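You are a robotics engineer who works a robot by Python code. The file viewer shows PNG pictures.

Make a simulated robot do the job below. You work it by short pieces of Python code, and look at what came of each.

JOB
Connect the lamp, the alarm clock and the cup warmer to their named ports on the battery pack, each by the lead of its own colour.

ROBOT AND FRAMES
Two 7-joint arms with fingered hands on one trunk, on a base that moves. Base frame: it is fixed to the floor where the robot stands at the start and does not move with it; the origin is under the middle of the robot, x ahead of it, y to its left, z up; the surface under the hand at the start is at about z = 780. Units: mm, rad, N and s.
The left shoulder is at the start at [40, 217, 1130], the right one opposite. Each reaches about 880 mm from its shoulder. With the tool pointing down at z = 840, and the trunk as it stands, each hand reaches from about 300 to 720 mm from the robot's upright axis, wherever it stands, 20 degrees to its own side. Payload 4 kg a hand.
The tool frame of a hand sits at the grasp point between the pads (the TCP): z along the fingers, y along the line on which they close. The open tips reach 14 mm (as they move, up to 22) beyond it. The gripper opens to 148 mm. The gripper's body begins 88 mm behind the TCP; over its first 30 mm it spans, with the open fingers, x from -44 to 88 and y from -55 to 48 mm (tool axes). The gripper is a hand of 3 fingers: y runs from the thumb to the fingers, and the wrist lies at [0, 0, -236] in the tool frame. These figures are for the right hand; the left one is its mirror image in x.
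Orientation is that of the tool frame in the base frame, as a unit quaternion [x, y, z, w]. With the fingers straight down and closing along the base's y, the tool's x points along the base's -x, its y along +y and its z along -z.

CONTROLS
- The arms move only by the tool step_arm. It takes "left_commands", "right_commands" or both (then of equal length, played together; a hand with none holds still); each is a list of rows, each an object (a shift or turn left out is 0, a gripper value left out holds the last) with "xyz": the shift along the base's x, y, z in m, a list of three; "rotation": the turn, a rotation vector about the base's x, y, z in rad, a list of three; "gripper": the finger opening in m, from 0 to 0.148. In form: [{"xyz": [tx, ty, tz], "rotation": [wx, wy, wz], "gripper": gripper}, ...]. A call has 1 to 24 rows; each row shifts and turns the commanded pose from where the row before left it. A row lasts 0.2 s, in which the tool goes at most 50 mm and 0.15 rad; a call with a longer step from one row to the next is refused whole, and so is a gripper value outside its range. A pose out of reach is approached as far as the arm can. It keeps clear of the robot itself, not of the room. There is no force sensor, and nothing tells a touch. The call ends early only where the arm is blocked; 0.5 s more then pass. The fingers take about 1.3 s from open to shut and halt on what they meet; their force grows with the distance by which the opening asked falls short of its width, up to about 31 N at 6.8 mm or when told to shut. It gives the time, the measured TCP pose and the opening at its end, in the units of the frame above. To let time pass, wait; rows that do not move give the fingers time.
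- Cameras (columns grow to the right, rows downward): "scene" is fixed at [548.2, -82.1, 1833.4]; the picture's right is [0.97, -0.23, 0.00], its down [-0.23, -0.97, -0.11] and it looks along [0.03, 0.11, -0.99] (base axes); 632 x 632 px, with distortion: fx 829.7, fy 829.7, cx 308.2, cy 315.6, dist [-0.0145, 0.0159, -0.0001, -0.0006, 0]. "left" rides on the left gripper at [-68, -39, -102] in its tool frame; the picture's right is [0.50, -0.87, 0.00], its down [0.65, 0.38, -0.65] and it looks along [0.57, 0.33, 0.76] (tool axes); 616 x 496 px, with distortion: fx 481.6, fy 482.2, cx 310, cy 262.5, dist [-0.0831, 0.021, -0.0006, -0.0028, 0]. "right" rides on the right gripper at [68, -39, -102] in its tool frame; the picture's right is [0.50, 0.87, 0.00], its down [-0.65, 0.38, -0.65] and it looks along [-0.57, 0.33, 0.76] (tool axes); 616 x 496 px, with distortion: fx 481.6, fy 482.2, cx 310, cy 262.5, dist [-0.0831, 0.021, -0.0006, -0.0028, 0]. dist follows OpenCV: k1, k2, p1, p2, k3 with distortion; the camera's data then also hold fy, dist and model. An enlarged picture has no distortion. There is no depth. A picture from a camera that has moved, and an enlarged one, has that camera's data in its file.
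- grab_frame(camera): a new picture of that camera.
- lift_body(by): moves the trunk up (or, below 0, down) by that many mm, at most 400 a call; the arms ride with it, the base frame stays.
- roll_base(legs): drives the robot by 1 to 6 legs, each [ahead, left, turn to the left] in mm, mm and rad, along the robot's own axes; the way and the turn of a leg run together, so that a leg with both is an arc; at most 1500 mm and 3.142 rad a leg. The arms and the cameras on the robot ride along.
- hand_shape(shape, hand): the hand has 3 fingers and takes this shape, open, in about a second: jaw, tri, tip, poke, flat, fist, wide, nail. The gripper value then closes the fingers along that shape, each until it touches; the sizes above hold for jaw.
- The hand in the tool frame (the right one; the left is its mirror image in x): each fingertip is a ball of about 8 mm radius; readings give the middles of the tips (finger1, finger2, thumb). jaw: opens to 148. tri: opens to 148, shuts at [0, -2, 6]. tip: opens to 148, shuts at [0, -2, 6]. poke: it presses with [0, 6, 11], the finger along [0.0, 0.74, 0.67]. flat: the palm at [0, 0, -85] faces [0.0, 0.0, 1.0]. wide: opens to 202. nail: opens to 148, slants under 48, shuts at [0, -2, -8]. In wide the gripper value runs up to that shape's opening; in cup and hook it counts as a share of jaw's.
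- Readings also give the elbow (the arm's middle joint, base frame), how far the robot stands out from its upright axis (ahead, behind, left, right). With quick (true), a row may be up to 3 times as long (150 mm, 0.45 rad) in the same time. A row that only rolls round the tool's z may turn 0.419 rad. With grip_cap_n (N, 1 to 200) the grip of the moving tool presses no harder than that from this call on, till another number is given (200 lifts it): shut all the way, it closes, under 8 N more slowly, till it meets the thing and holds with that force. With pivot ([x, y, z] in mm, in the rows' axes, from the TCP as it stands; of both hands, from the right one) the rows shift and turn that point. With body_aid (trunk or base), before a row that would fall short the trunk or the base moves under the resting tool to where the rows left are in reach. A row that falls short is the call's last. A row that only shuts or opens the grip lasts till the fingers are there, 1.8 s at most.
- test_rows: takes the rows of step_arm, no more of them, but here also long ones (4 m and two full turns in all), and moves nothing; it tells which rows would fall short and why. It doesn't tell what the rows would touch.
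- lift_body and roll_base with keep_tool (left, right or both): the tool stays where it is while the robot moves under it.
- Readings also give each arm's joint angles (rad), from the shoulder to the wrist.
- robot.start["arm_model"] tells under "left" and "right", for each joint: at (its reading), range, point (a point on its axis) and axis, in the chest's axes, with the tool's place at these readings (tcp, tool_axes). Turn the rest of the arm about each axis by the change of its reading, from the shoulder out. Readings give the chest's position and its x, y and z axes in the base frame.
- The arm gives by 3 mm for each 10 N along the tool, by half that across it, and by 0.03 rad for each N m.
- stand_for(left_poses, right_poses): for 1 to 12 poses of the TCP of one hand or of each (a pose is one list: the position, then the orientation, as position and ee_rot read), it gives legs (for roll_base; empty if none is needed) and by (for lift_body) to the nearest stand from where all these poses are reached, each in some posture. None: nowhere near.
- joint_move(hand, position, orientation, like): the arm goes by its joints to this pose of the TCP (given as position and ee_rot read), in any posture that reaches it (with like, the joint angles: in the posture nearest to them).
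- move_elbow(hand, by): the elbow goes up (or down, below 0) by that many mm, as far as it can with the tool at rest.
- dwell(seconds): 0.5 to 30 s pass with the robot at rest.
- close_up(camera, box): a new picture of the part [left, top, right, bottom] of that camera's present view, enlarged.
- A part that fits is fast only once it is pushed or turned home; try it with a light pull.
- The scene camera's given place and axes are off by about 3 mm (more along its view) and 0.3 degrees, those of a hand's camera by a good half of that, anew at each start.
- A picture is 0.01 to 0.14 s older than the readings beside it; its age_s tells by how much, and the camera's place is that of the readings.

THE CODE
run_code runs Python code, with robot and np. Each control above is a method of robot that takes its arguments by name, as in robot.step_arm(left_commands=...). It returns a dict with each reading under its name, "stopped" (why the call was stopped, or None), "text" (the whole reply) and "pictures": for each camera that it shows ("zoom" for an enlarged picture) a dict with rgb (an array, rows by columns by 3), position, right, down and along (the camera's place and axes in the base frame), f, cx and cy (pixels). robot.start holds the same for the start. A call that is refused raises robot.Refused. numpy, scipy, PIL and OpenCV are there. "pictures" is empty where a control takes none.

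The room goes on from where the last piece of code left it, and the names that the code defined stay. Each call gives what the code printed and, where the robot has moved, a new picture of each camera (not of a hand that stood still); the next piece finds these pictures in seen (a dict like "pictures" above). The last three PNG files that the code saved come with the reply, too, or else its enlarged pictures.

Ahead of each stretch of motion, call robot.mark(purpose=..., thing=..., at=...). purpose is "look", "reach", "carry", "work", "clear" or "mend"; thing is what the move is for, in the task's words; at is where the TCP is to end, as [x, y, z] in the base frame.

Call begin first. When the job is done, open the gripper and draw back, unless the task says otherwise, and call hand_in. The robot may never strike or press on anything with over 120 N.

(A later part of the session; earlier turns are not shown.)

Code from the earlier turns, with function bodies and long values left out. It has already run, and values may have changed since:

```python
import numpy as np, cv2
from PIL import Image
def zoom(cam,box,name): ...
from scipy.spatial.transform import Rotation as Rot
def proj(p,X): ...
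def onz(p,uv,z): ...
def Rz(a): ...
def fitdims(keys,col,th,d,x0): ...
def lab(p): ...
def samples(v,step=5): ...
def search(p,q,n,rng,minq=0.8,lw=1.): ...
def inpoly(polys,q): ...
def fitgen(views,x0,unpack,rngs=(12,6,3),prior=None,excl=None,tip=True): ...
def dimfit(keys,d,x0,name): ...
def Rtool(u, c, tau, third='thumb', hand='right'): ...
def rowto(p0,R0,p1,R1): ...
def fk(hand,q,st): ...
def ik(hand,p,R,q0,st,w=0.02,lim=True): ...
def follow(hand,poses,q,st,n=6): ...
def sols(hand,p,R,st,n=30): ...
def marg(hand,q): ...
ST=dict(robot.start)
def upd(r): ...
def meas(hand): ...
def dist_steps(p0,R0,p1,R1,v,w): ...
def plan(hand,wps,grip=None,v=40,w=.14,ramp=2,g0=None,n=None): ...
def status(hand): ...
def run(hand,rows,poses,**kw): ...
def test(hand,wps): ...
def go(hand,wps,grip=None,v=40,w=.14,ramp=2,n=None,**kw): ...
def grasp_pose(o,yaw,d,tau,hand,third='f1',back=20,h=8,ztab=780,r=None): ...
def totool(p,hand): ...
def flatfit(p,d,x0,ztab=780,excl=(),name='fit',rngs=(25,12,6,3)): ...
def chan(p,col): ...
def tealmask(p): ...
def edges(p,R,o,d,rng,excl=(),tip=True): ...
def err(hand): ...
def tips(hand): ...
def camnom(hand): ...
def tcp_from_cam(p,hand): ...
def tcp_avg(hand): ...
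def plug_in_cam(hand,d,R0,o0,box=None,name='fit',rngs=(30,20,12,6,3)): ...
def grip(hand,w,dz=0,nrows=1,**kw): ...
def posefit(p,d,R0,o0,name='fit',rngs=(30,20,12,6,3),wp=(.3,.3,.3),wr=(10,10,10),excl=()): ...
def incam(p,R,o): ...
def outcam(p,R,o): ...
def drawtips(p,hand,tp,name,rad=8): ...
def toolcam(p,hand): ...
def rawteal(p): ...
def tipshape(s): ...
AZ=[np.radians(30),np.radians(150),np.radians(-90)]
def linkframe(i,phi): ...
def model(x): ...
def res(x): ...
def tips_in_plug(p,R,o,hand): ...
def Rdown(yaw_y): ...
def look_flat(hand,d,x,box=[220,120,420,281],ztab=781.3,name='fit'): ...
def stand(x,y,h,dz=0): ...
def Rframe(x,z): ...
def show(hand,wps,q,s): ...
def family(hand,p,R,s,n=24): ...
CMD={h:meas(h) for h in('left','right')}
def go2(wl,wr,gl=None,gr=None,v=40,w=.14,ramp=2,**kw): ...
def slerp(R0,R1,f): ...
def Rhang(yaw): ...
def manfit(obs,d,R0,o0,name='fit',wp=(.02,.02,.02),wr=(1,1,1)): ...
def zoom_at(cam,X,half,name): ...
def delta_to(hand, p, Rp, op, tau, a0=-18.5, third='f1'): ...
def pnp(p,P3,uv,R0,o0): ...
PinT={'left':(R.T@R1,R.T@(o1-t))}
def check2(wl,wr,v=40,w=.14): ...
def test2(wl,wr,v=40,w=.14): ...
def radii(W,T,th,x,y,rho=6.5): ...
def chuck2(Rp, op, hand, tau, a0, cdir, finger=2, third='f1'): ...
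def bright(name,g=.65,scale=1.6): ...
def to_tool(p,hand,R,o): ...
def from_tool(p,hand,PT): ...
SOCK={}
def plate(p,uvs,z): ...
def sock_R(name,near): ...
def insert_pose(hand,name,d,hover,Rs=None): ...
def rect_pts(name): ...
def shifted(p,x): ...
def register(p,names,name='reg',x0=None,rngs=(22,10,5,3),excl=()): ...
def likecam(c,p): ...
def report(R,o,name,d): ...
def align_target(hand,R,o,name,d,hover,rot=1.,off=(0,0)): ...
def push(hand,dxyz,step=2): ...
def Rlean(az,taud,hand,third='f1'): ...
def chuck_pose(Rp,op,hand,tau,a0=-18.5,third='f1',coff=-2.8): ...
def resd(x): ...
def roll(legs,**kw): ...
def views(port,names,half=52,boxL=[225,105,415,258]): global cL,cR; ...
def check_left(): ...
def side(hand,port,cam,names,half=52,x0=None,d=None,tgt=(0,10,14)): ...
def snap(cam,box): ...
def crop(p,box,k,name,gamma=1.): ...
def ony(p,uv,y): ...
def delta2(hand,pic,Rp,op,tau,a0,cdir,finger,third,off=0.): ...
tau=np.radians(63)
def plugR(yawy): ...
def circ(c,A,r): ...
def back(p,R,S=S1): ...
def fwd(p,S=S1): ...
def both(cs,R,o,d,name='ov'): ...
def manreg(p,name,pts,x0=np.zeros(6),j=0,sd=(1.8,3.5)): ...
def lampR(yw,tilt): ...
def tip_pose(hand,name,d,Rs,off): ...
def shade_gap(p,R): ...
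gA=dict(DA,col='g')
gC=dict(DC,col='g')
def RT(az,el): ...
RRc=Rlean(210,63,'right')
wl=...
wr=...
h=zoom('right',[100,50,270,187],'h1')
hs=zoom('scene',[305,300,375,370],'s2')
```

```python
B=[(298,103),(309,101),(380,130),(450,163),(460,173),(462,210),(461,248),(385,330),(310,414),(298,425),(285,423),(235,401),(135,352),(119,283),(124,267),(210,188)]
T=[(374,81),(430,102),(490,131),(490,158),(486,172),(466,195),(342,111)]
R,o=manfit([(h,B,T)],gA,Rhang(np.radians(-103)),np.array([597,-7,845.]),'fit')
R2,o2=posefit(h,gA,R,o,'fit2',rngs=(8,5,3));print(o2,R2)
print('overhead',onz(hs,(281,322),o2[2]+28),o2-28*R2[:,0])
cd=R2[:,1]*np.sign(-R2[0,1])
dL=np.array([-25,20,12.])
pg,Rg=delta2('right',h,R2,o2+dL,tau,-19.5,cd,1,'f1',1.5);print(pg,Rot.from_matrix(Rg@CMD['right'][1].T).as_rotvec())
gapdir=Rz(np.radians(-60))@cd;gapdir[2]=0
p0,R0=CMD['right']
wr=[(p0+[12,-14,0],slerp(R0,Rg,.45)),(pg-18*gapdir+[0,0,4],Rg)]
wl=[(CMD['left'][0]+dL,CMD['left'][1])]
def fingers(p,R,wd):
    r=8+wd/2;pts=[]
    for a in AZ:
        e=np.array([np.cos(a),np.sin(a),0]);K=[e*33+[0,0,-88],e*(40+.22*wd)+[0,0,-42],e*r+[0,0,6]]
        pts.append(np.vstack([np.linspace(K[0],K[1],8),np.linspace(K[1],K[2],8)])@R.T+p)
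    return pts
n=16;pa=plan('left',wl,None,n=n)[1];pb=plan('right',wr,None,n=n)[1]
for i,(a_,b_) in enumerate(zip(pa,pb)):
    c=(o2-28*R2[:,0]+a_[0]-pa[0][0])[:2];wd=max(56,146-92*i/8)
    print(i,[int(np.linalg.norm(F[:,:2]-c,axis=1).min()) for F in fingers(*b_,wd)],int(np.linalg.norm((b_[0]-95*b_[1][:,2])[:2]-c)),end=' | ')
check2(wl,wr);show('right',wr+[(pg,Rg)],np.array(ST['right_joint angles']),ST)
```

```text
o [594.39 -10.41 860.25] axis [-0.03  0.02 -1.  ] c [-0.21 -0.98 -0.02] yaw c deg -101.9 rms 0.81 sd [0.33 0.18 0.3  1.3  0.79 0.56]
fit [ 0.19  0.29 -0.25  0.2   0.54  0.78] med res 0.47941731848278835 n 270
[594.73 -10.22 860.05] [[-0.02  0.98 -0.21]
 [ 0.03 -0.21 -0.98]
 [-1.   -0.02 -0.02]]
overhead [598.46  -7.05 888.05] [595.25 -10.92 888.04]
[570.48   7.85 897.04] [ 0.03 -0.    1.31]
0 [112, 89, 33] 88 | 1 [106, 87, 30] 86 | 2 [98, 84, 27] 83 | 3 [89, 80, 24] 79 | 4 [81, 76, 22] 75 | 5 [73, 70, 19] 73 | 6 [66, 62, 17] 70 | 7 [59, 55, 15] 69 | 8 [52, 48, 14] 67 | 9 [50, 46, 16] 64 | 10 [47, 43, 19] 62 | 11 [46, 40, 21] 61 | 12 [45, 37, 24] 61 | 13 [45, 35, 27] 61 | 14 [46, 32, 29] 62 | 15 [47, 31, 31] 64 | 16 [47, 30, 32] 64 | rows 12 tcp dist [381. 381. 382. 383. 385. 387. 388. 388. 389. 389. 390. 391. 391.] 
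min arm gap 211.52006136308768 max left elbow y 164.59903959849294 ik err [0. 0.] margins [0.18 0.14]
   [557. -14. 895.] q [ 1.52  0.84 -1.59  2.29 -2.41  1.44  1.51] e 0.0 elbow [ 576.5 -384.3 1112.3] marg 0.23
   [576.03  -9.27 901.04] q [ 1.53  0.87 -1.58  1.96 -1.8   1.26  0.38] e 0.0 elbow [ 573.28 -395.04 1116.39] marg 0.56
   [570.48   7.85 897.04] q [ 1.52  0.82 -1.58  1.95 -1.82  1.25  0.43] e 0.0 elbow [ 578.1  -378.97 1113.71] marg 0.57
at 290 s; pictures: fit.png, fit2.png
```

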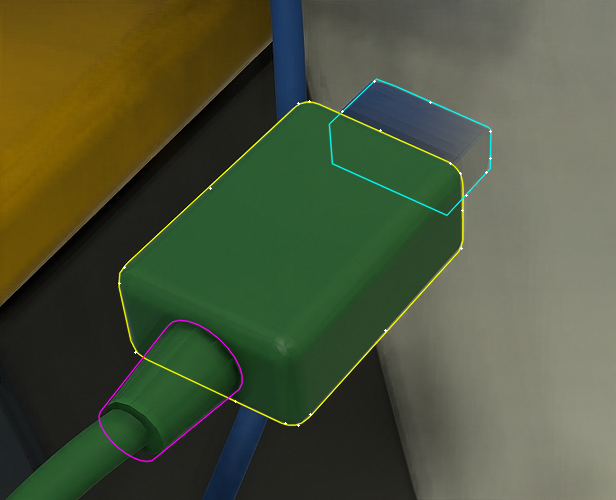

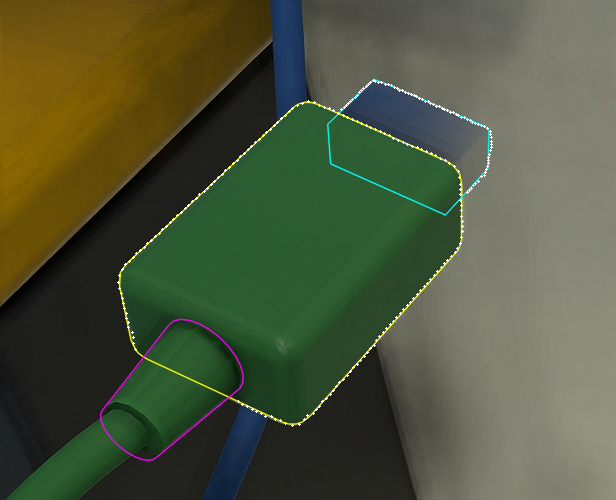

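```python
pg,Rg=delta2('right',h,R2,o2,tau,-19.5,cd,1,'f1',1.5);print(pg)
wr=[(p0+[27,-30,0],slerp(R0,Rg,.15)),(pg+[0,-22,4],slerp(R0,Rg,.6)),(pg-3*gapdir,Rg)]
rows,pb=plan('right',wr,None,14,.14,1);n=len(rows);print(n)
W=[146-(146-46)*np.clip((i-1)/(n-3),0,1) for i in range(n+1)]
for i,b_ in enumerate(pb):
    c=(o2-28*R2[:,0])[:2]
    print(i,[int(np.linalg.norm(F[:,:2]-c,axis=1).min()) for F in fingers(*b_,W[i])],int(np.linalg.norm((b_[0]-95*b_[1][:,2])[:2]-c)),[int(F[:,2].min()) for F in fingers(*b_,W[i])],end=' | ')
```

```text
[595.48 -12.15 885.04]
12
0 [112, 89, 33] 88 [852, 908, 908] | 1 [108, 83, 38] 84 [852, 908, 908] | 2 [98, 72, 45] 77 [855, 906, 906] | 3 [89, 61, 53] 73 [857, 905, 905] | 4 [82, 55, 55] 71 [859, 903, 903] | 5 [74, 50, 51] 69 [860, 901, 900] | 6 [67, 43, 48] 67 [861, 898, 897] | 7 [61, 36, 45] 66 [862, 896, 895] | 8 [55, 31, 41] 65 [863, 893, 892] | 9 [46, 29, 33] 61 [865, 891, 890] | 10 [36, 27, 27] 56 [866, 889, 888] | 11 [31, 28, 28] 52 [865, 888, 887] | 12 [28, 29, 29] 49 [864, 887, 886] |
at 290 s; pictures: none, as the robot has not moved
```

```python
for i,r_ in enumerate(rows): r_['gripper']=float(W[min(i+2,n)])/1000
if test('right',wr):
    run('right',rows,pb);upd(robot.dwell(seconds=.7));status('right')
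    h=zoom('right',[190,90,430,283],'h1')
    R3,o3=posefit(h,gA,R2,o2,'fit2',rngs=(30,20,12,6,3));print(o3,R3);t=tips_in_plug(h,R3,o3,'right');print(t,t.mean(0))
```

```text
every row is in reach
right pos [596.5 -16.1 885.3] err [ 0.1  -1.1   0.26] rot err [ 2.63  7.61 -0.69] mrad w 45.8 tips [[25.2, 16.6, 6.4], [-25.8, 15.2, 5.2], [0.2, -31.8, 6.0]] 
  q [1.518, 0.885, -1.597, 1.906, -1.768, 1.236, 0.311] elbow [571.0, -398.1, 1111.2] t 292.6
right pos [596.6 -16.4 885.2] err [ 0.2  -1.4   0.16] rot err [ 3.76  5.77 -3.92] mrad w 45.4 tips [[27.0, 16.0, 5.7], [-25.8, 15.2, 5.2], [0.2, -31.8, 6.0]] 
  q [1.517, 0.887, -1.597, 1.908, -1.768, 1.236, 0.312] elbow [571.0, -398.1, 1111.2] t 293.3
h1 (500, 616, 3) {'position': array([684.1, -80.1, 954.1]), 'right': array([-0.3 , -0.86, -0.41]), 'down': array([-0.63, -0.15,  0.77]), 'along': array([-0.72,  0.49, -0.5 ]), 'f': 1217.5, 'cx': 306.6, 'cy': 445.5, 'age_s': 0.035}
fit [-0.54  2.44 -2.87 -1.35  1.13 -2.89] med res 0.14431200547753278 n 116
[597.72  -7.94 860.6 ] [[-0.04  0.98 -0.2 ]
 [ 0.04 -0.19 -0.98]
 [-1.   -0.05 -0.03]]
[[ -5.67  10.22  31.08]
 [-25.82 -31.27   5.36]
 [-26.46  16.49 -19.24]] [-19.32  -1.52   5.74]
at 293 s; pictures: scene, right, h1.png, fit2.png
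```

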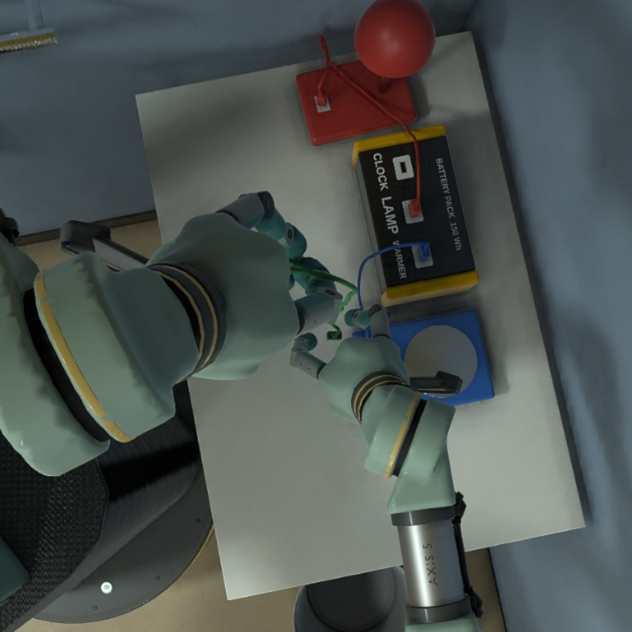

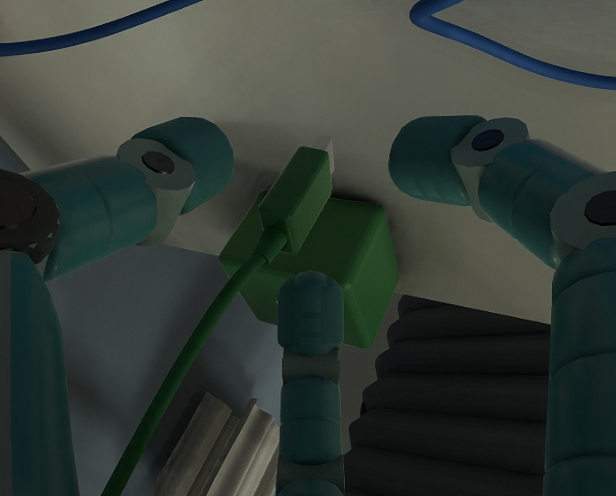

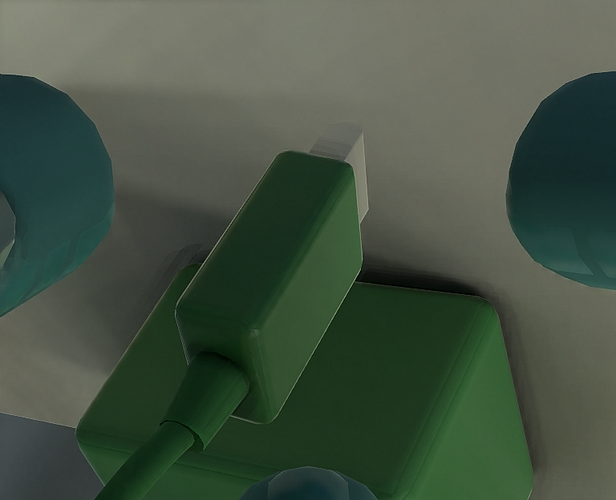

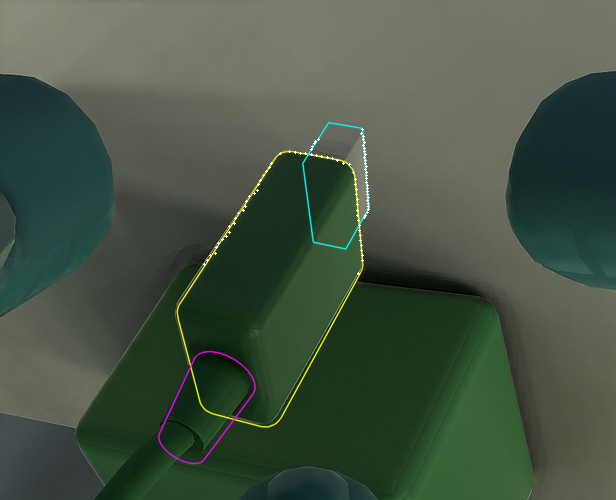

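```python
pg=CMD['right'][0]+R3@np.array([-.5,-.7,-5.5])
go('right',[(pg,None)],v=3,ramp=0,grip=33,n=3);upd(robot.dwell(seconds=.5))
h=zoom('right',[190,90,430,283],'h1')
R3,o3=posefit(h,gA,R3,o3,'fit2',rngs=(15,10,6,3));print(o3,R3);t=tips_in_plug(h,R3,o3,'right');print(t,t.mean(0))
```

```text
right pos [596.6 -10.8 886.1] err [-0.22 -1.3   0.35] rot err [ 2.71  8.31 -3.22] mrad w 36.3 tips [[21.4, 12.1, 4.9], [-20.2, 11.7, 4.7], [0.3, -24.8, 5.1]] 
  q [1.517, 0.871, -1.595, 1.899, -1.772, 1.236, 0.321] elbow [574.3, -394.7, 1109.7] t 294.4
h1 (500, 616, 3) {'position': array([684.7, -74.3, 955. ]), 'right': array([-0.3 , -0.86, -0.41]), 'down': array([-0.63, -0.15,  0.77]), 'along': array([-0.72,  0.48, -0.5 ]), 'f': 1217.5, 'cx': 306.6, 'cy': 445.5, 'age_s': 0.043}
fit [ 0.03 -0.49 -0.43 -0.31 -0.69 -0.19] med res 0.0585799818680357 n 119
[597.31  -7.42 860.61] [[-0.05  0.98 -0.19]
 [ 0.04 -0.19 -0.98]
 [-1.   -0.05 -0.03]]
[[ -9.35   6.79  20.13]
 [-24.64 -25.6    0.17]
 [-25.3   11.14 -18.16]] [-19.76  -2.56   0.71]
at 295 s; pictures: scene, right, h1.png, fit2.png
```

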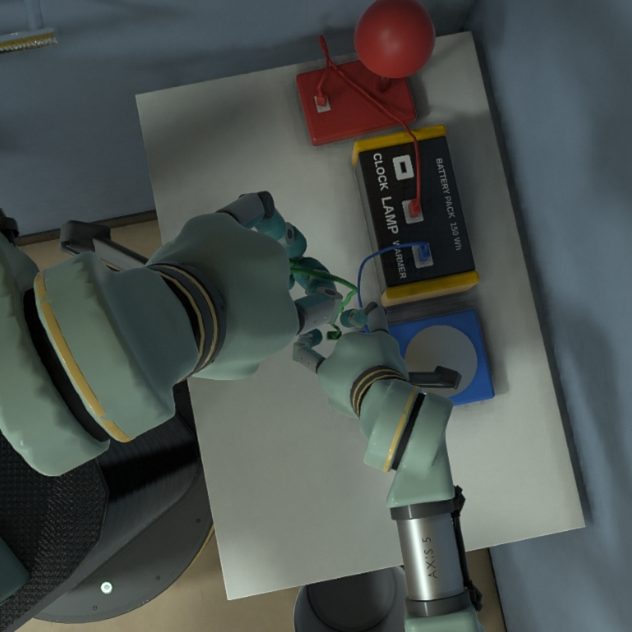

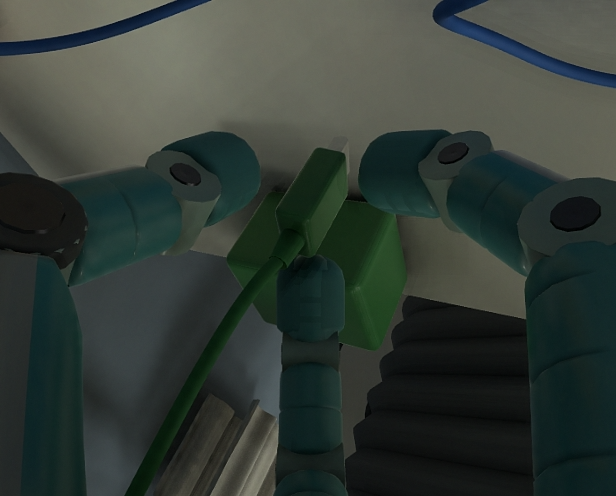

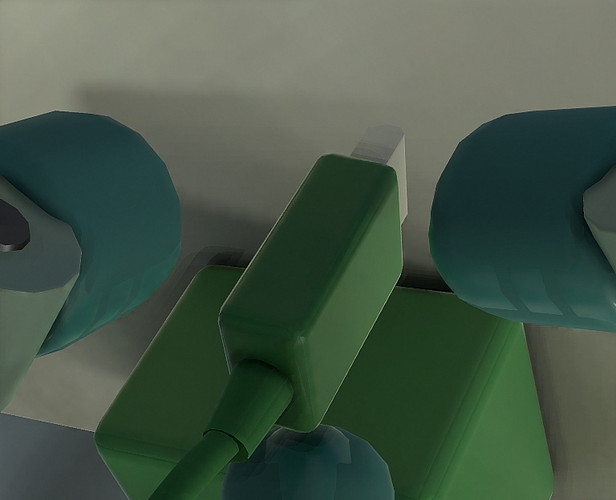

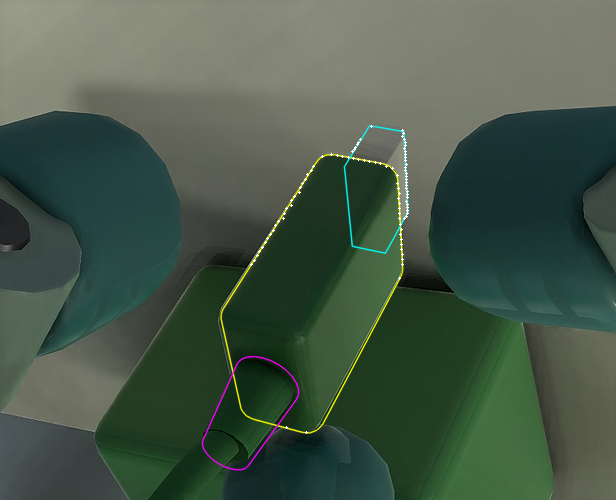

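```python
grip('right',0,grip_cap_n=6);upd(robot.dwell(seconds=.5));status('right')
h=zoom('right',[230,115,390,275],'h1')
```

```text
right pos [596.6 -11.  886.1] err [-0.22 -1.5   0.35] rot err [ 3.76  5.77 -3.92] mrad w 11.7 tips [[9.4, 6.1, 4.6], [-9.5, 5.8, 4.5], [0.3, -13.5, 4.4]] 
  q [1.517, 0.873, -1.595, 1.899, -1.772, 1.236, 0.319] elbow [574.3, -394.7, 1109.7] t 296.3
right pos [596.6 -10.9 886.1] err [-0.22 -1.4   0.35] rot err [ 3.76  5.77 -3.92] mrad w 9.9 tips [[9.4, 6.1, 4.6], [-9.5, 5.8, 4.5], [1.2, -13.6, 6.3]] 
  q [1.517, 0.873, -1.595, 1.899, -1.772, 1.236, 0.319] elbow [574.3, -394.7, 1109.7] t 296.8
h1 (500, 616, 3) {'position': array([684.8, -74.4, 955. ]), 'right': array([-0.3 , -0.86, -0.41]), 'down': array([-0.63, -0.15,  0.77]), 'along': array([-0.72,  0.48, -0.5 ]), 'f': 1493.4, 'cx': 307.2, 'cy': 461.5, 'age_s': 0.018}
at 297 s; pictures: scene, right, h1.png
```

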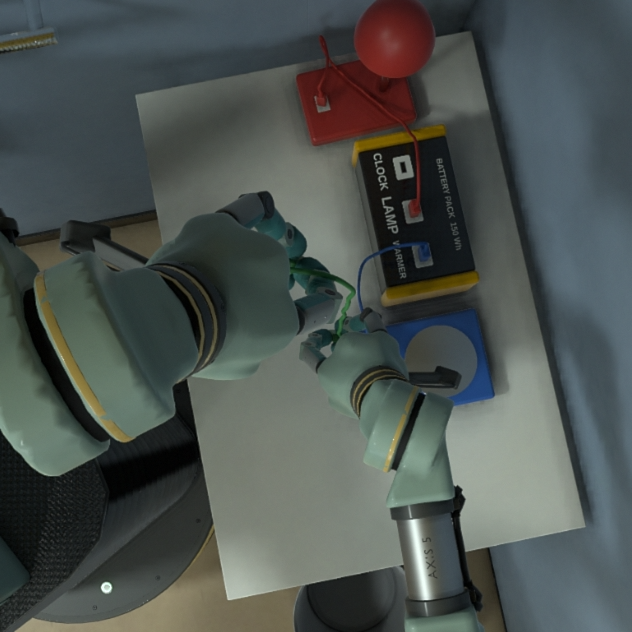

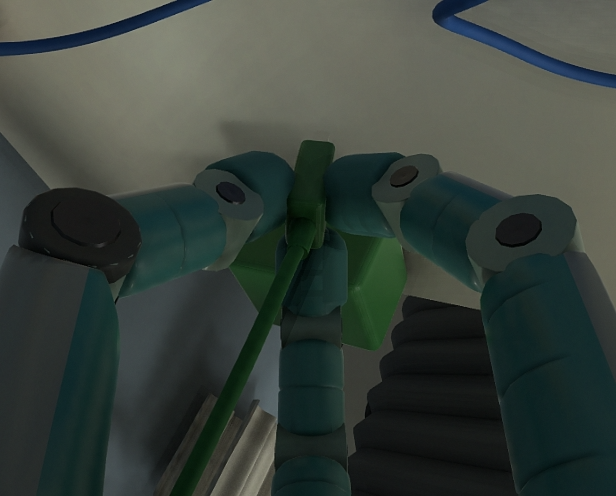

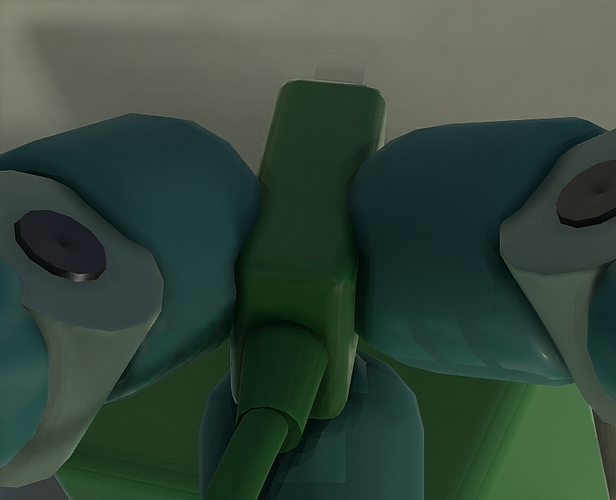

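```python
grip('right',0,grip_cap_n=10)
h=zoom('right',[230,115,390,275],'h1');hb=zoom('left',[230,125,390,285],'h2')
crop(h,(200,30,420,450),2,'c1',.6)
```

```text
right pos [596.6 -10.9 886.1] err [-0.22 -1.4   0.35] rot err [ 2.71  8.31 -3.22] mrad w 9.9 tips [[8.4, 5.0, 5.2], [-9.2, 5.2, 4.4], [-0.3, -11.8, 5.5]] 
  q [1.517, 0.873, -1.595, 1.899, -1.772, 1.236, 0.319] elbow [574.3, -394.7, 1109.7] t 297.3
h1 (500, 616, 3) {'position': array([684.8, -74.4, 955. ]), 'right': array([-0.3 , -0.86, -0.41]), 'down': array([-0.63, -0.15,  0.77]), 'along': array([-0.72,  0.48, -0.5 ]), 'f': 1493.4, 'cx': 307.2, 'cy': 461.5, 'age_s': 0.034}
h2 (500, 616, 3) {'position': array([ 454.8,   41.7, 1346.2]), 'right': array([0.5 , 0.74, 0.45]), 'down': array([ 0.28, -0.63,  0.73]), 'along': array([ 0.82, -0.24, -0.52]), 'f': 1495.1, 'cx': 307.2, 'cy': 430.3, 'age_s': 0.038}
at 297 s; pictures: scene, h1.png, h2.png, c1.png
```

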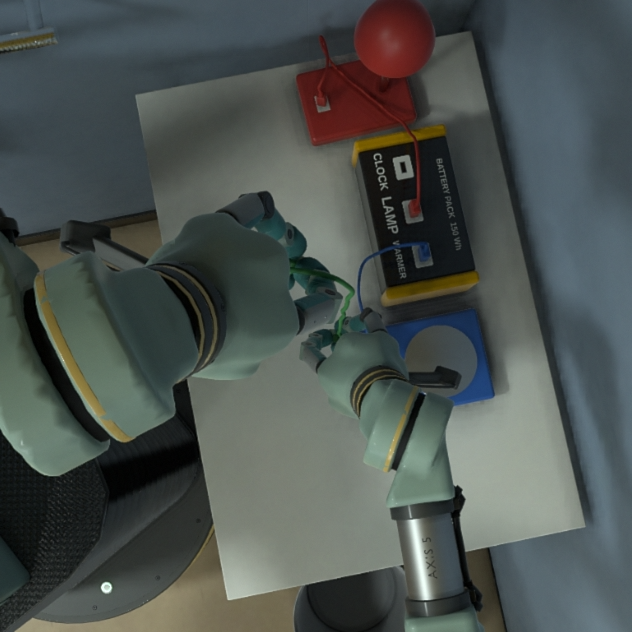

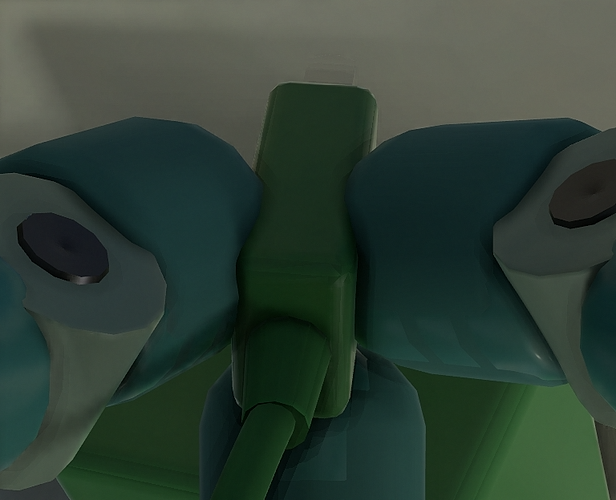

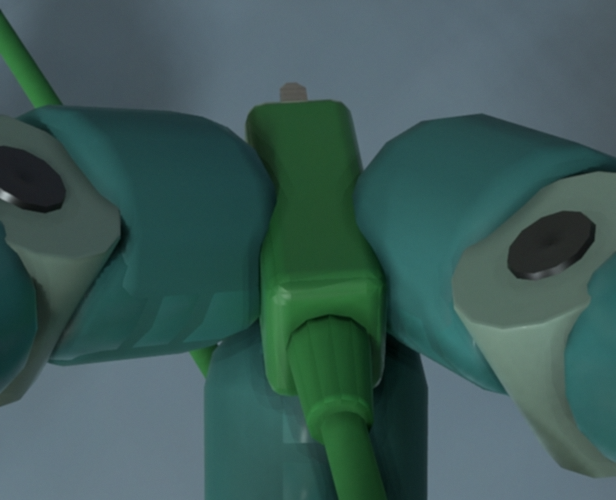

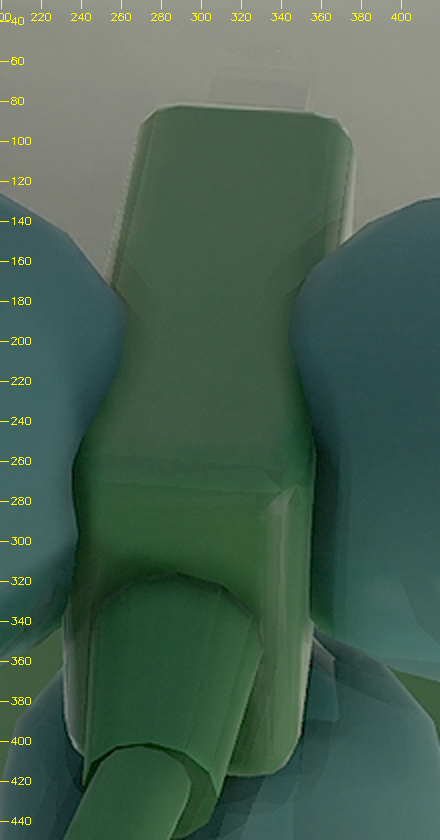

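```python
B=[(269,91),(278,82.5),(290,81.5),(320,83.5),(358,85.5),(370,90),(376,105),(377,140),(262,125),(254,168),(235,265),(231,345),(231,395),(357,260),(354,340),(350,398),(338,415),(320,418)]
R0,o0=from_tool(h,'right',PinT['right'])
R5,o5=manfit([(h,B,[])],gA,R0,o0,'fit');print(tips_in_plug(h,R5,o5,'right'));PinT['right']=to_tool(h,'right',R5,o5);print(PinT['right'])
B=[(246,120),(254,106),(268,102),(300,100.5),(332,99.5),(346,105),(353,122),(363,172),(382,275),(385,320),(384,365),(378,386),(276,393),(266,380),(260,325),(260,280),(247,135)]
T=[(279,88),(285,83),(293,82),(302,84),(306,90),(307,99),(280,99)]
R0,o0=from_tool(hb,'left',PinT['left'])
R6,o6=manfit([(hb,B,T)],gC,R0,o0,'fit2');print(tips_in_plug(hb,R6,o6,'left'));PinT['left']=to_tool(hb,'left',R6,o6);print(PinT['left'])
pA,RA=insert_pose('right','CLOCK',gA,14,Rs=plugR(88.3));pC,RC=insert_pose('left','clock',gC,12,Rs=plugR(-92));print(pA,pC,'wrists',pA-236*RA[:,2],pC-236*RC[:,2])
ql=np.array(ST['left_joint angles'])
for P in[np.array([540,170,990.]),pC]:
    q=follow('left',[(P,RC)],ql,ST,12)[0][0]
    for dq in(0,-.25,-.5,-.75):
        q2=q.copy();q2[2]+=dq;q2[0]-=dq*.6;q2,e=ik('left',P,RC,q2,ST);print(P,q2,round(e,2),fk('left',q2,ST)[2][3],round(marg('left',q2),2))
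```

```text
o [602.09  -4.16 863.97] axis [-0.12  0.38 -0.92] c [0.34 0.88 0.32] yaw c deg 68.9 rms 1.46 sd [0.91 0.39 0.14 1.2  0.55 2.52]
[[-15.77   3.06  -8.93]
 [-17.93  18.83  -1.37]
 [-17.05   3.32   9.95]]
(array([[ 0.08, -0.89, -0.44],
       [ 0.05,  0.45, -0.89],
       [ 1.  ,  0.05,  0.08]]), array([ 8.41, -3.49, 21.5 ]))
o [ 562.59   23.9  1253.96] axis [ 0.36  0.2  -0.91] c [-0.51 -0.78 -0.37] yaw c deg -123.4 rms 1.01 sd [0.6  0.36 0.06 1.45 0.42 0.93]
[[-15.29  -0.88  11.9 ]
 [-17.51  12.65   0.59]
 [-16.68  -0.19  -9.69]]
(array([[-0.08,  0.88, -0.47],
       [ 0.05,  0.48,  0.88],
       [ 1.  ,  0.05, -0.08]]), array([-5.5 , -2.21, 21.23]))
[724.9  185.29 900.07] [459.8   57.84 880.46] wrists [ 705.05  175.03 1135.01] [ 441.1    70.65 1115.37]
[540. 170. 990.] [ 1.8   0.35 -1.6   1.55  2.35 -1.84 -1.36] 0.0 [ 295.87  346.82 1205.08] 0.51
[540. 170. 990.] [ 1.87  0.34 -1.72  1.55  2.37 -1.72 -1.44] 0.0 [ 292.02  342.55 1227.8 ] 0.49
[540. 170. 990.] [ 1.95  0.32 -1.84  1.55  2.4  -1.61 -1.52] 0.0 [ 288.67  335.55 1250.14] 0.46
[540. 170. 990.] [ 2.02  0.3  -1.96  1.55  2.44 -1.5  -1.6 ] 0.0 [ 285.98  326.25 1270.95] 0.42
[459.8   57.84 880.46] [ 1.7   0.24 -1.76  1.97  2.02 -1.55 -0.97] 0.0 [ 325.77  319.93 1166.7 ] 0.54
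[459.8   57.84 880.46] [ 1.78  0.22 -1.85  1.97  2.01 -1.42 -1.02] 0.0 [ 325.94  313.02 1193.18] 0.54
[459.8   57.84 880.46] [ 1.85  0.2  -1.95  1.97  2.02 -1.29 -1.07] 0.0 [ 325.84  303.33 1218.43] 0.54
[459.8   57.84 880.46] [ 1.93  0.16 -2.03  1.97  2.02 -1.17 -1.12] 0.0 [ 325.49  291.45 1241.51] 0.53
at 297 s; pictures: fit.png, fit2.png
```

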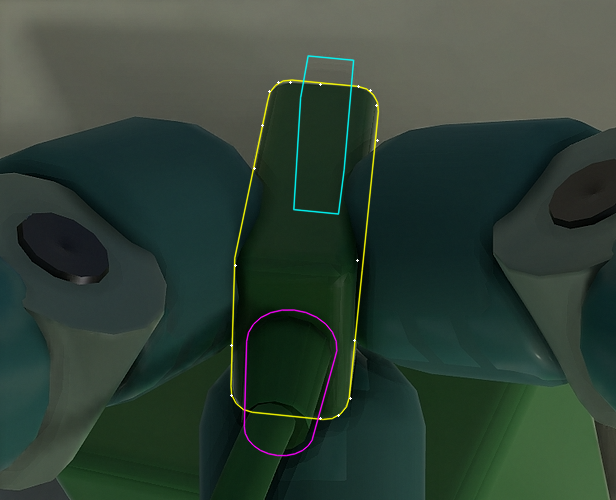

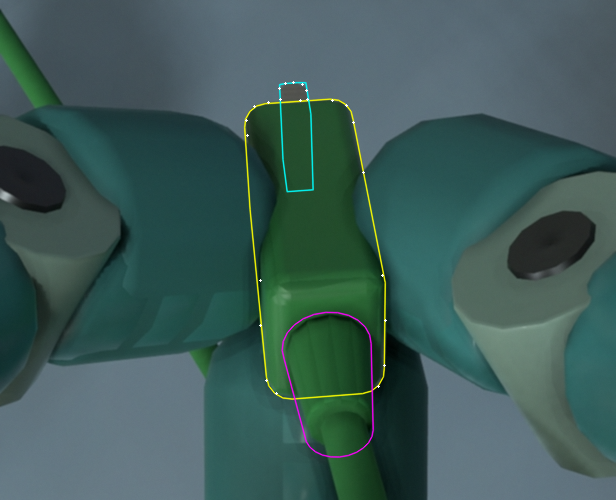

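```python
S2=(98,-103,.74);s=stand(*S2)
RLw=plugR(-40)@PinT['left'][0].T
pl_,Rl_=back((553,228,1095),RLw,S2);pr_,Rr_=back((675,90,1030),RA,S2);print(pl_,pr_)
RLc=CMD['left'][1];RRc=CMD['right'][1]
wl=[(np.array([570,60,1230]),slerp(RLc,Rl_,.35)),(pl_,Rl_)]
wr=[(np.array([630,-55,945]),slerp(RRc,Rr_,.3)),(pr_,Rr_)]
check2(wl,wr,v=25);test2(wl,wr,v=25)
qr=np.array(ST['right_joint angles'])
ol=follow('left',wl,ql,ST,8);orr=follow('right',wr,qr,ST,8)
for q,e,el in ol: print('L',q,round(e,2),el,'after',fwd(el,S2))
for q,e,el in orr: print('R',q,round(e,2),el,'after',fwd(el,S2))
show('left',[(np.array([560,235,985]),RLw),(np.array([510,140,960]),slerp(RLw,RC,.5)),(pC,RC)],ol[-1][0],s)
show('right',[(np.array([688,178,985]),RA),(pA+[-28,0,0],RA),(pA,RA),(pA-[0,0,30],RA)],orr[-1][0],s)
```

```text
[ 618.7    96.29 1095.  ] [ 699.14  -69.41 1030.  ]
rows 14 tcp dist [392. 383. 367. 344. 324. 305. 285. 266. 248. 232. 219. 208. 200. 196. 195.] 
min arm gap 177.87569992149298 max left elbow y 213.4018430827682 ik err [0. 0.] margins [0.2 0.6]
['every row is in reach']
L [ 2.38 -0.01 -1.75  1.19  2.66 -1.89 -0.52] 0.0 [ 274.35  191.78 1387.1 ] after [ 195.65  227.46 1387.1 ]
L [ 2.03 -0.05 -1.73  0.95  2.64 -1.96 -0.88] 0.0 [ 345.62  210.44 1282.92] after [ 259.3   264.58 1282.92]
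R [ 1.68  0.93 -1.6   1.91 -1.86  1.44  0.72] 0.0 [ 565.27 -416.46 1151.77] after [ 639.29 -280.26 1151.77]
R [ 1.95  0.66 -1.75  1.5  -2.01  1.96  1.41] 0.0 [ 572.62 -331.11 1233.77] after [ 623.44 -196.07 1233.77]
   [560 235 985] q [ 1.84 -0.03 -1.77  1.09  2.39 -1.74 -0.9 ] e 0.0 elbow [ 266.6   293.1  1222.93] marg 0.38
   [510 140 960] q [ 1.81  0.01 -1.7   1.5   2.28 -1.66 -1.  ] e 0.0 elbow [ 260.28  304.6  1215.31] marg 0.41
   [459.8   57.84 880.46] q [ 1.64 -0.04 -1.7   1.76  2.05 -1.6  -1.14] e 0.0 elbow [ 279.1   295.21 1152.92] marg 0.36
   [688 178 985] q [ 1.81  0.44 -1.75  1.16 -2.01  1.87  1.35] e 0.0 elbow [ 605.82 -104.27 1206.86] marg 0.82
   [696.9  185.29 900.07] q [ 1.65  0.43 -1.73  1.13 -2.05  1.72  1.41] e 0.0 elbow [ 610.28  -95.53 1154.04] marg 0.81
   [724.9  185.29 900.07] q [ 1.64  0.4  -1.74  0.98 -2.03  1.72  1.29] e 0.0 elbow [ 606.17  -85.66 1151.83] marg 0.8
   [724.9  185.29 870.07] q [ 1.59  0.4  -1.73  0.98 -2.04  1.67  1.32] e 0.0 elbow [ 606.47  -84.75 1133.5 ] marg 0.8
at 297 s; pictures: scene
```

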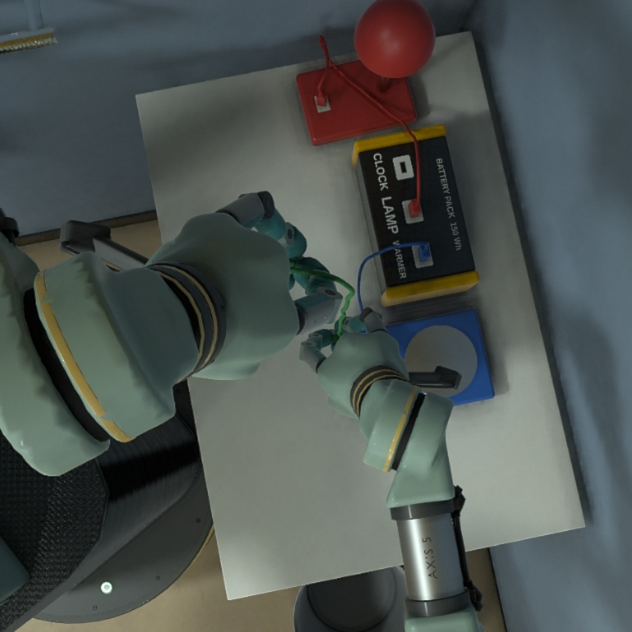

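```python
S2=(91.5,-100.2,.74)
pl_,Rl_=back((553,228,1095),RLw,S2);pr_,Rr_=back((675,90,1030),RA,S2)
wl=[(np.array([570,60,1230]),slerp(RLc,Rl_,.35)),(pl_,Rl_)]
wr=[(np.array([603,-25,918]),slerp(RRc,Rr_,.1)),(np.array([640,-58,965]),slerp(RRc,Rr_,.4)),(pr_,Rr_)]
robot.mark(purpose='carry',thing='green large plug to the CLOCK port',at=[float(x) for x in pA])
r=go2(wl,wr,v=25)
print('left elbow after the turn',fwd(ST['left_elbow'],S2))
if r is not None and fwd(ST['left_elbow'],S2)[1]<315:
    roll([[0,0,.272]]);status('left');status('right')
```

```text
left pos [ 623.7   93.8 1095. ] err [-0.51  1.95  0.  ] rot err [ 2.22  0.11 -1.13] mrad w 9.6 tips [[-10.6, 7.1, 5.0], [6.8, 3.5, 4.4], [0.3, -11.6, 5.4]] 
  q [2.033, -0.061, -1.719, 0.948, 2.642, -1.979, -0.862] elbow [346.9, 208.4, 1282.4] t 300.6
right pos [ 705.2  -75.6 1029.8] err [ 0.55 -1.75 -0.2 ] rot err [ 4.84  0.83 -3.28] mrad w 9.9 tips [[8.4, 5.0, 5.2], [-9.2, 5.2, 4.4], [-0.3, -11.8, 5.5]] 
  q [1.963, 0.686, -1.754, 1.517, -2.002, 1.962, 1.403] elbow [571.2, -339.8, 1236.7] t 300.6
left elbow after the turn [ 254.58  265.77 1282.4 ]
base [93.9, -100.5, 0.742] None
left pos [ 551.1  230.5 1095.7] err [-0.18  0.34  0.39] rot err [0. 0. 0.] mrad w 9.6 tips [[-10.6, 7.1, 5.0], [6.8, 3.5, 4.4], [0.3, -11.6, 5.4]] 
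  q [2.033, -0.061, -1.719, 0.946, 2.641, -1.977, -0.864] elbow [249.3, 267.1, 1285.5] t 302.4
right pos [ 674.8   89.1 1030.3] err [ 0.24 -0.03  0.36] rot err [0. 0. 0.] mrad w 10.7 tips [[8.4, 5.0, 5.2], [-9.9, 4.8, 5.5], [-0.3, -11.8, 5.5]] 
  q [1.963, 0.684, -1.754, 1.517, -2.002, 1.962, 1.403] elbow [616.1, -198.8, 1235.4] t 302.4
at 303 s; pictures: scene, right, left
```

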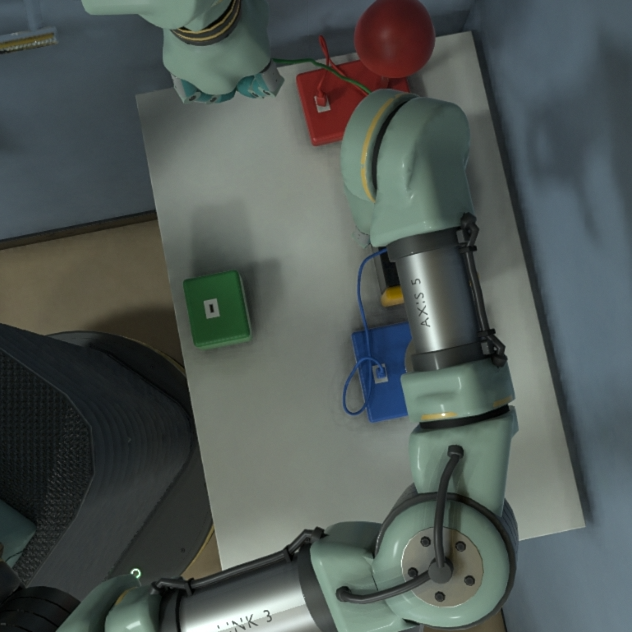

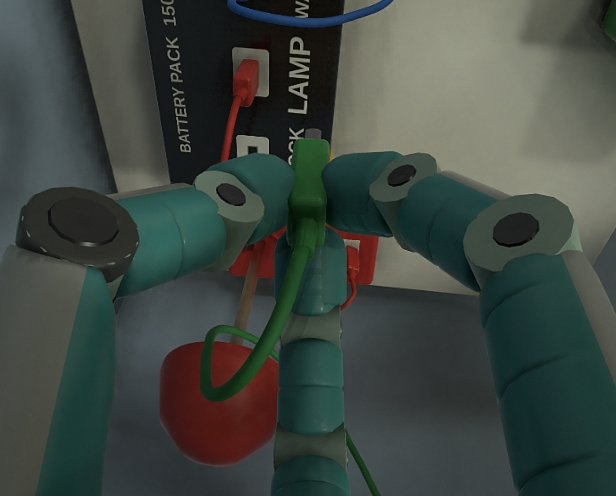

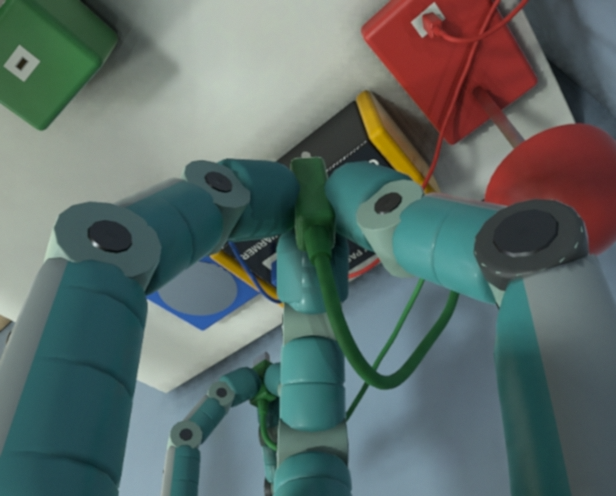

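```python
z=zoom('right',[190,30,350,190],'k1')
h=zoom('right',[230,115,390,275],'h1')
im=np.ascontiguousarray(z['rgb'].copy())
for n_ in('LAMP','CLOCK'):
    for P,_,_ in rect_pts(n_):
        u,v=proj(z,P)[0];cv2.circle(im,(int(u),int(v)),1,(255,0,0),-1)
Image.fromarray(im).save('b.png')
```

```text
k1 (500, 616, 3) {'position': array([ 668.3,    6.3, 1127.8]), 'right': array([-1.  , -0.03, -0.08]), 'down': array([-0.08,  0.73,  0.68]), 'along': array([ 0.04,  0.69, -0.73]), 'f': 1463.4, 'cx': 431.1, 'cy': 720.7, 'age_s': 0.018}
h1 (500, 616, 3) {'position': array([ 668.3,    6.3, 1127.8]), 'right': array([-1.  , -0.03, -0.08]), 'down': array([-0.08,  0.73,  0.68]), 'along': array([ 0.04,  0.69, -0.73]), 'f': 1493.4, 'cx': 307.2, 'cy': 461.5, 'age_s': 0.018}
at 303 s; pictures: k1.png, h1.png, b.png
```

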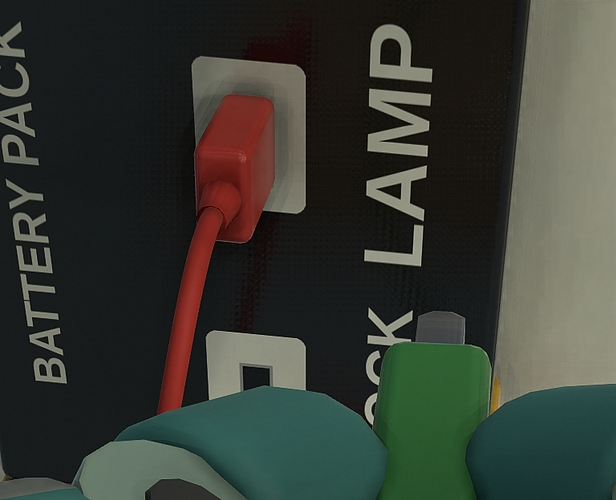

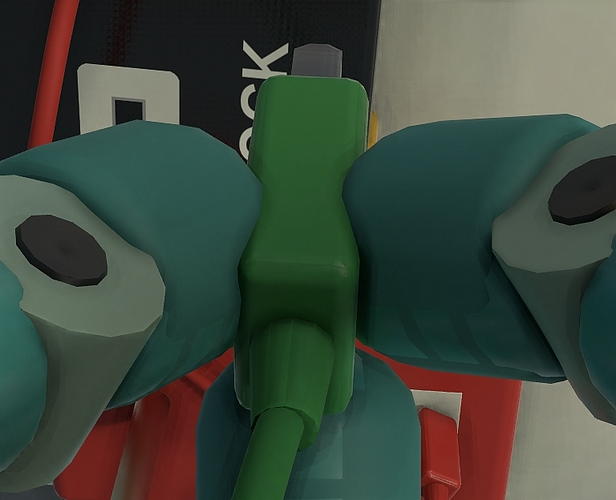

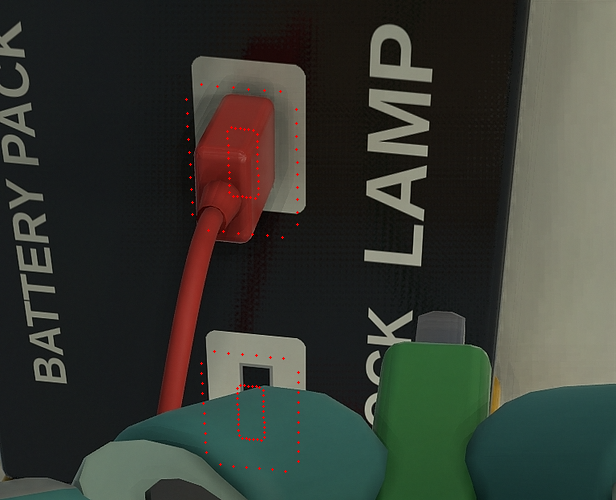

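```python
c=manreg(z,'LAMP',[(192,75),(193.5,110),(220,58),(260,61),(290,64),(305,85),(305.5,140),(305,195),(280,212),(295,213.5)],x0=[1,7,-3,0,0,0],sd=(2,2))
print(proj(c,SOCK['CLOCK']+Rz(np.radians(-1.7))@np.array([0,-14.1,0])),'expect about (256,335)')
dX=np.array(c['position'])-z['position'];print(dX)
B=[(258,87),(266,77),(280,75),(315,77),(352,79),(363,85),(368,100),(368,140),(252,125),(248,168),(239,265),(235,345),(235,392),(359,260),(356,340),(352,398),(342,413),(325,416)]
T=[(293,52),(304,45),(318,43.5),(332,45),(342,51),(342,76),(291,73)]
R0,o0=from_tool(h,'right',PinT['right'])
R5,o5=manfit([(h,B,T)],gA,R0,o0,'fit');print(tips_in_plug(h,R5,o5,'right'));PinT['right']=to_tool(h,'right',R5,o5);print(PinT['right'])
pA,RA=insert_pose('right','CLOCK',gA,12,Rs=plugR(88.3));pA=pA-[dX[0],dX[1],0];print(pA)
wr=[(np.array([680,138,968]),RA),(pA+[-31,-6,22],RA),(pA+[-27,0,0],RA)]
wl=[(np.array([546,222,1010]),CMD['left'][1]),(np.array([550,224,968]),CMD['left'][1])]
check2(wl,wr,v=20);test2(wl,wr,v=20)
```

```text
manreg [ 1.91  5.87 -2.03  0.12 -0.15 -0.39] 0.7011722783082263
[[255.55 335.04]] expect about (256,335)
[ 1.91  5.87 -2.03]
o [ 676.     80.59 1006.74] axis [ 0.03 -0.06 -1.  ] c [1.   0.   0.03] yaw c deg 0.2 rms 1.31 sd [0.45 0.24 0.08 1.12 0.47 0.92]
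[[-17.24   2.7   -9.05]
 [-19.15  18.59  -0.17]
 [-17.87   2.29   9.86]]
(array([[ 0.12, -0.87, -0.48],
       [-0.01,  0.48, -0.88],
       [ 0.99,  0.11,  0.05]]), array([ 8.53, -4.37, 22.49]))
[723.2  178.4  899.58]
rows 11 tcp dist [198. 196. 191. 184. 178. 173. 170. 168. 167. 166. 167. 168.] 
min arm gap 152.02564395131483 max left elbow y 297.3433376080193 ik err [0. 0.] margins [0.22 0.81]
['every row is in reach']
at 303 s; pictures: scene, fit.png
```

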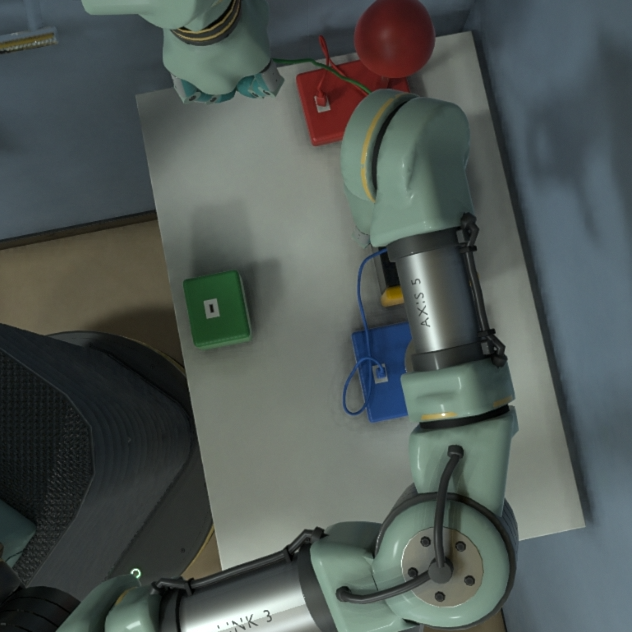

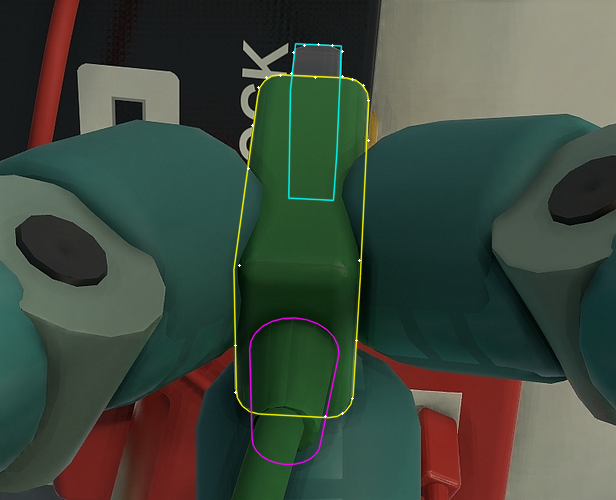

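```python
go2(wl,wr,v=20);upd(robot.dwell(seconds=.5))
h=zoom('right',[150,60,390,253],'h1')
```

```text
left pos [548.1 223.9 968.3] err [-1.9 -0.1  0.3] rot err [ 0.09  0.04 -1.99] mrad w 9.6 tips [[-10.6, 7.1, 5.0], [6.8, 3.5, 4.4], [0.3, -11.6, 5.4]] 
  q [1.84, 0.002, -1.765, 1.203, 2.342, -1.705, -0.826] elbow [257.0, 299.7, 1217.9] t 305.1
right pos [696.3 178.1 899.7] err [ 0.1  -0.3   0.12] rot err [ 0.57 -5.59 -2.56] mrad w 11.1 tips [[9.2, 6.0, 5.3], [-8.4, 4.7, 3.7], [-0.3, -11.8, 5.5]] 
  q [1.651, 0.508, -1.689, 1.237, -2.039, 1.679, 1.492] elbow [615.3, -121.9, 1149.0] t 305.1
h1 (500, 616, 3) {'position': array([689.4,  90.8, 992.5]), 'right': array([-1.  ,  0.01, -0.06]), 'down': array([-0.04,  0.68,  0.73]), 'along': array([ 0.05,  0.73, -0.68]), 'f': 1213.1, 'cx': 410.2, 'cy': 522.1, 'age_s': 0.038}
at 306 s; pictures: scene, right, left, h1.png
```

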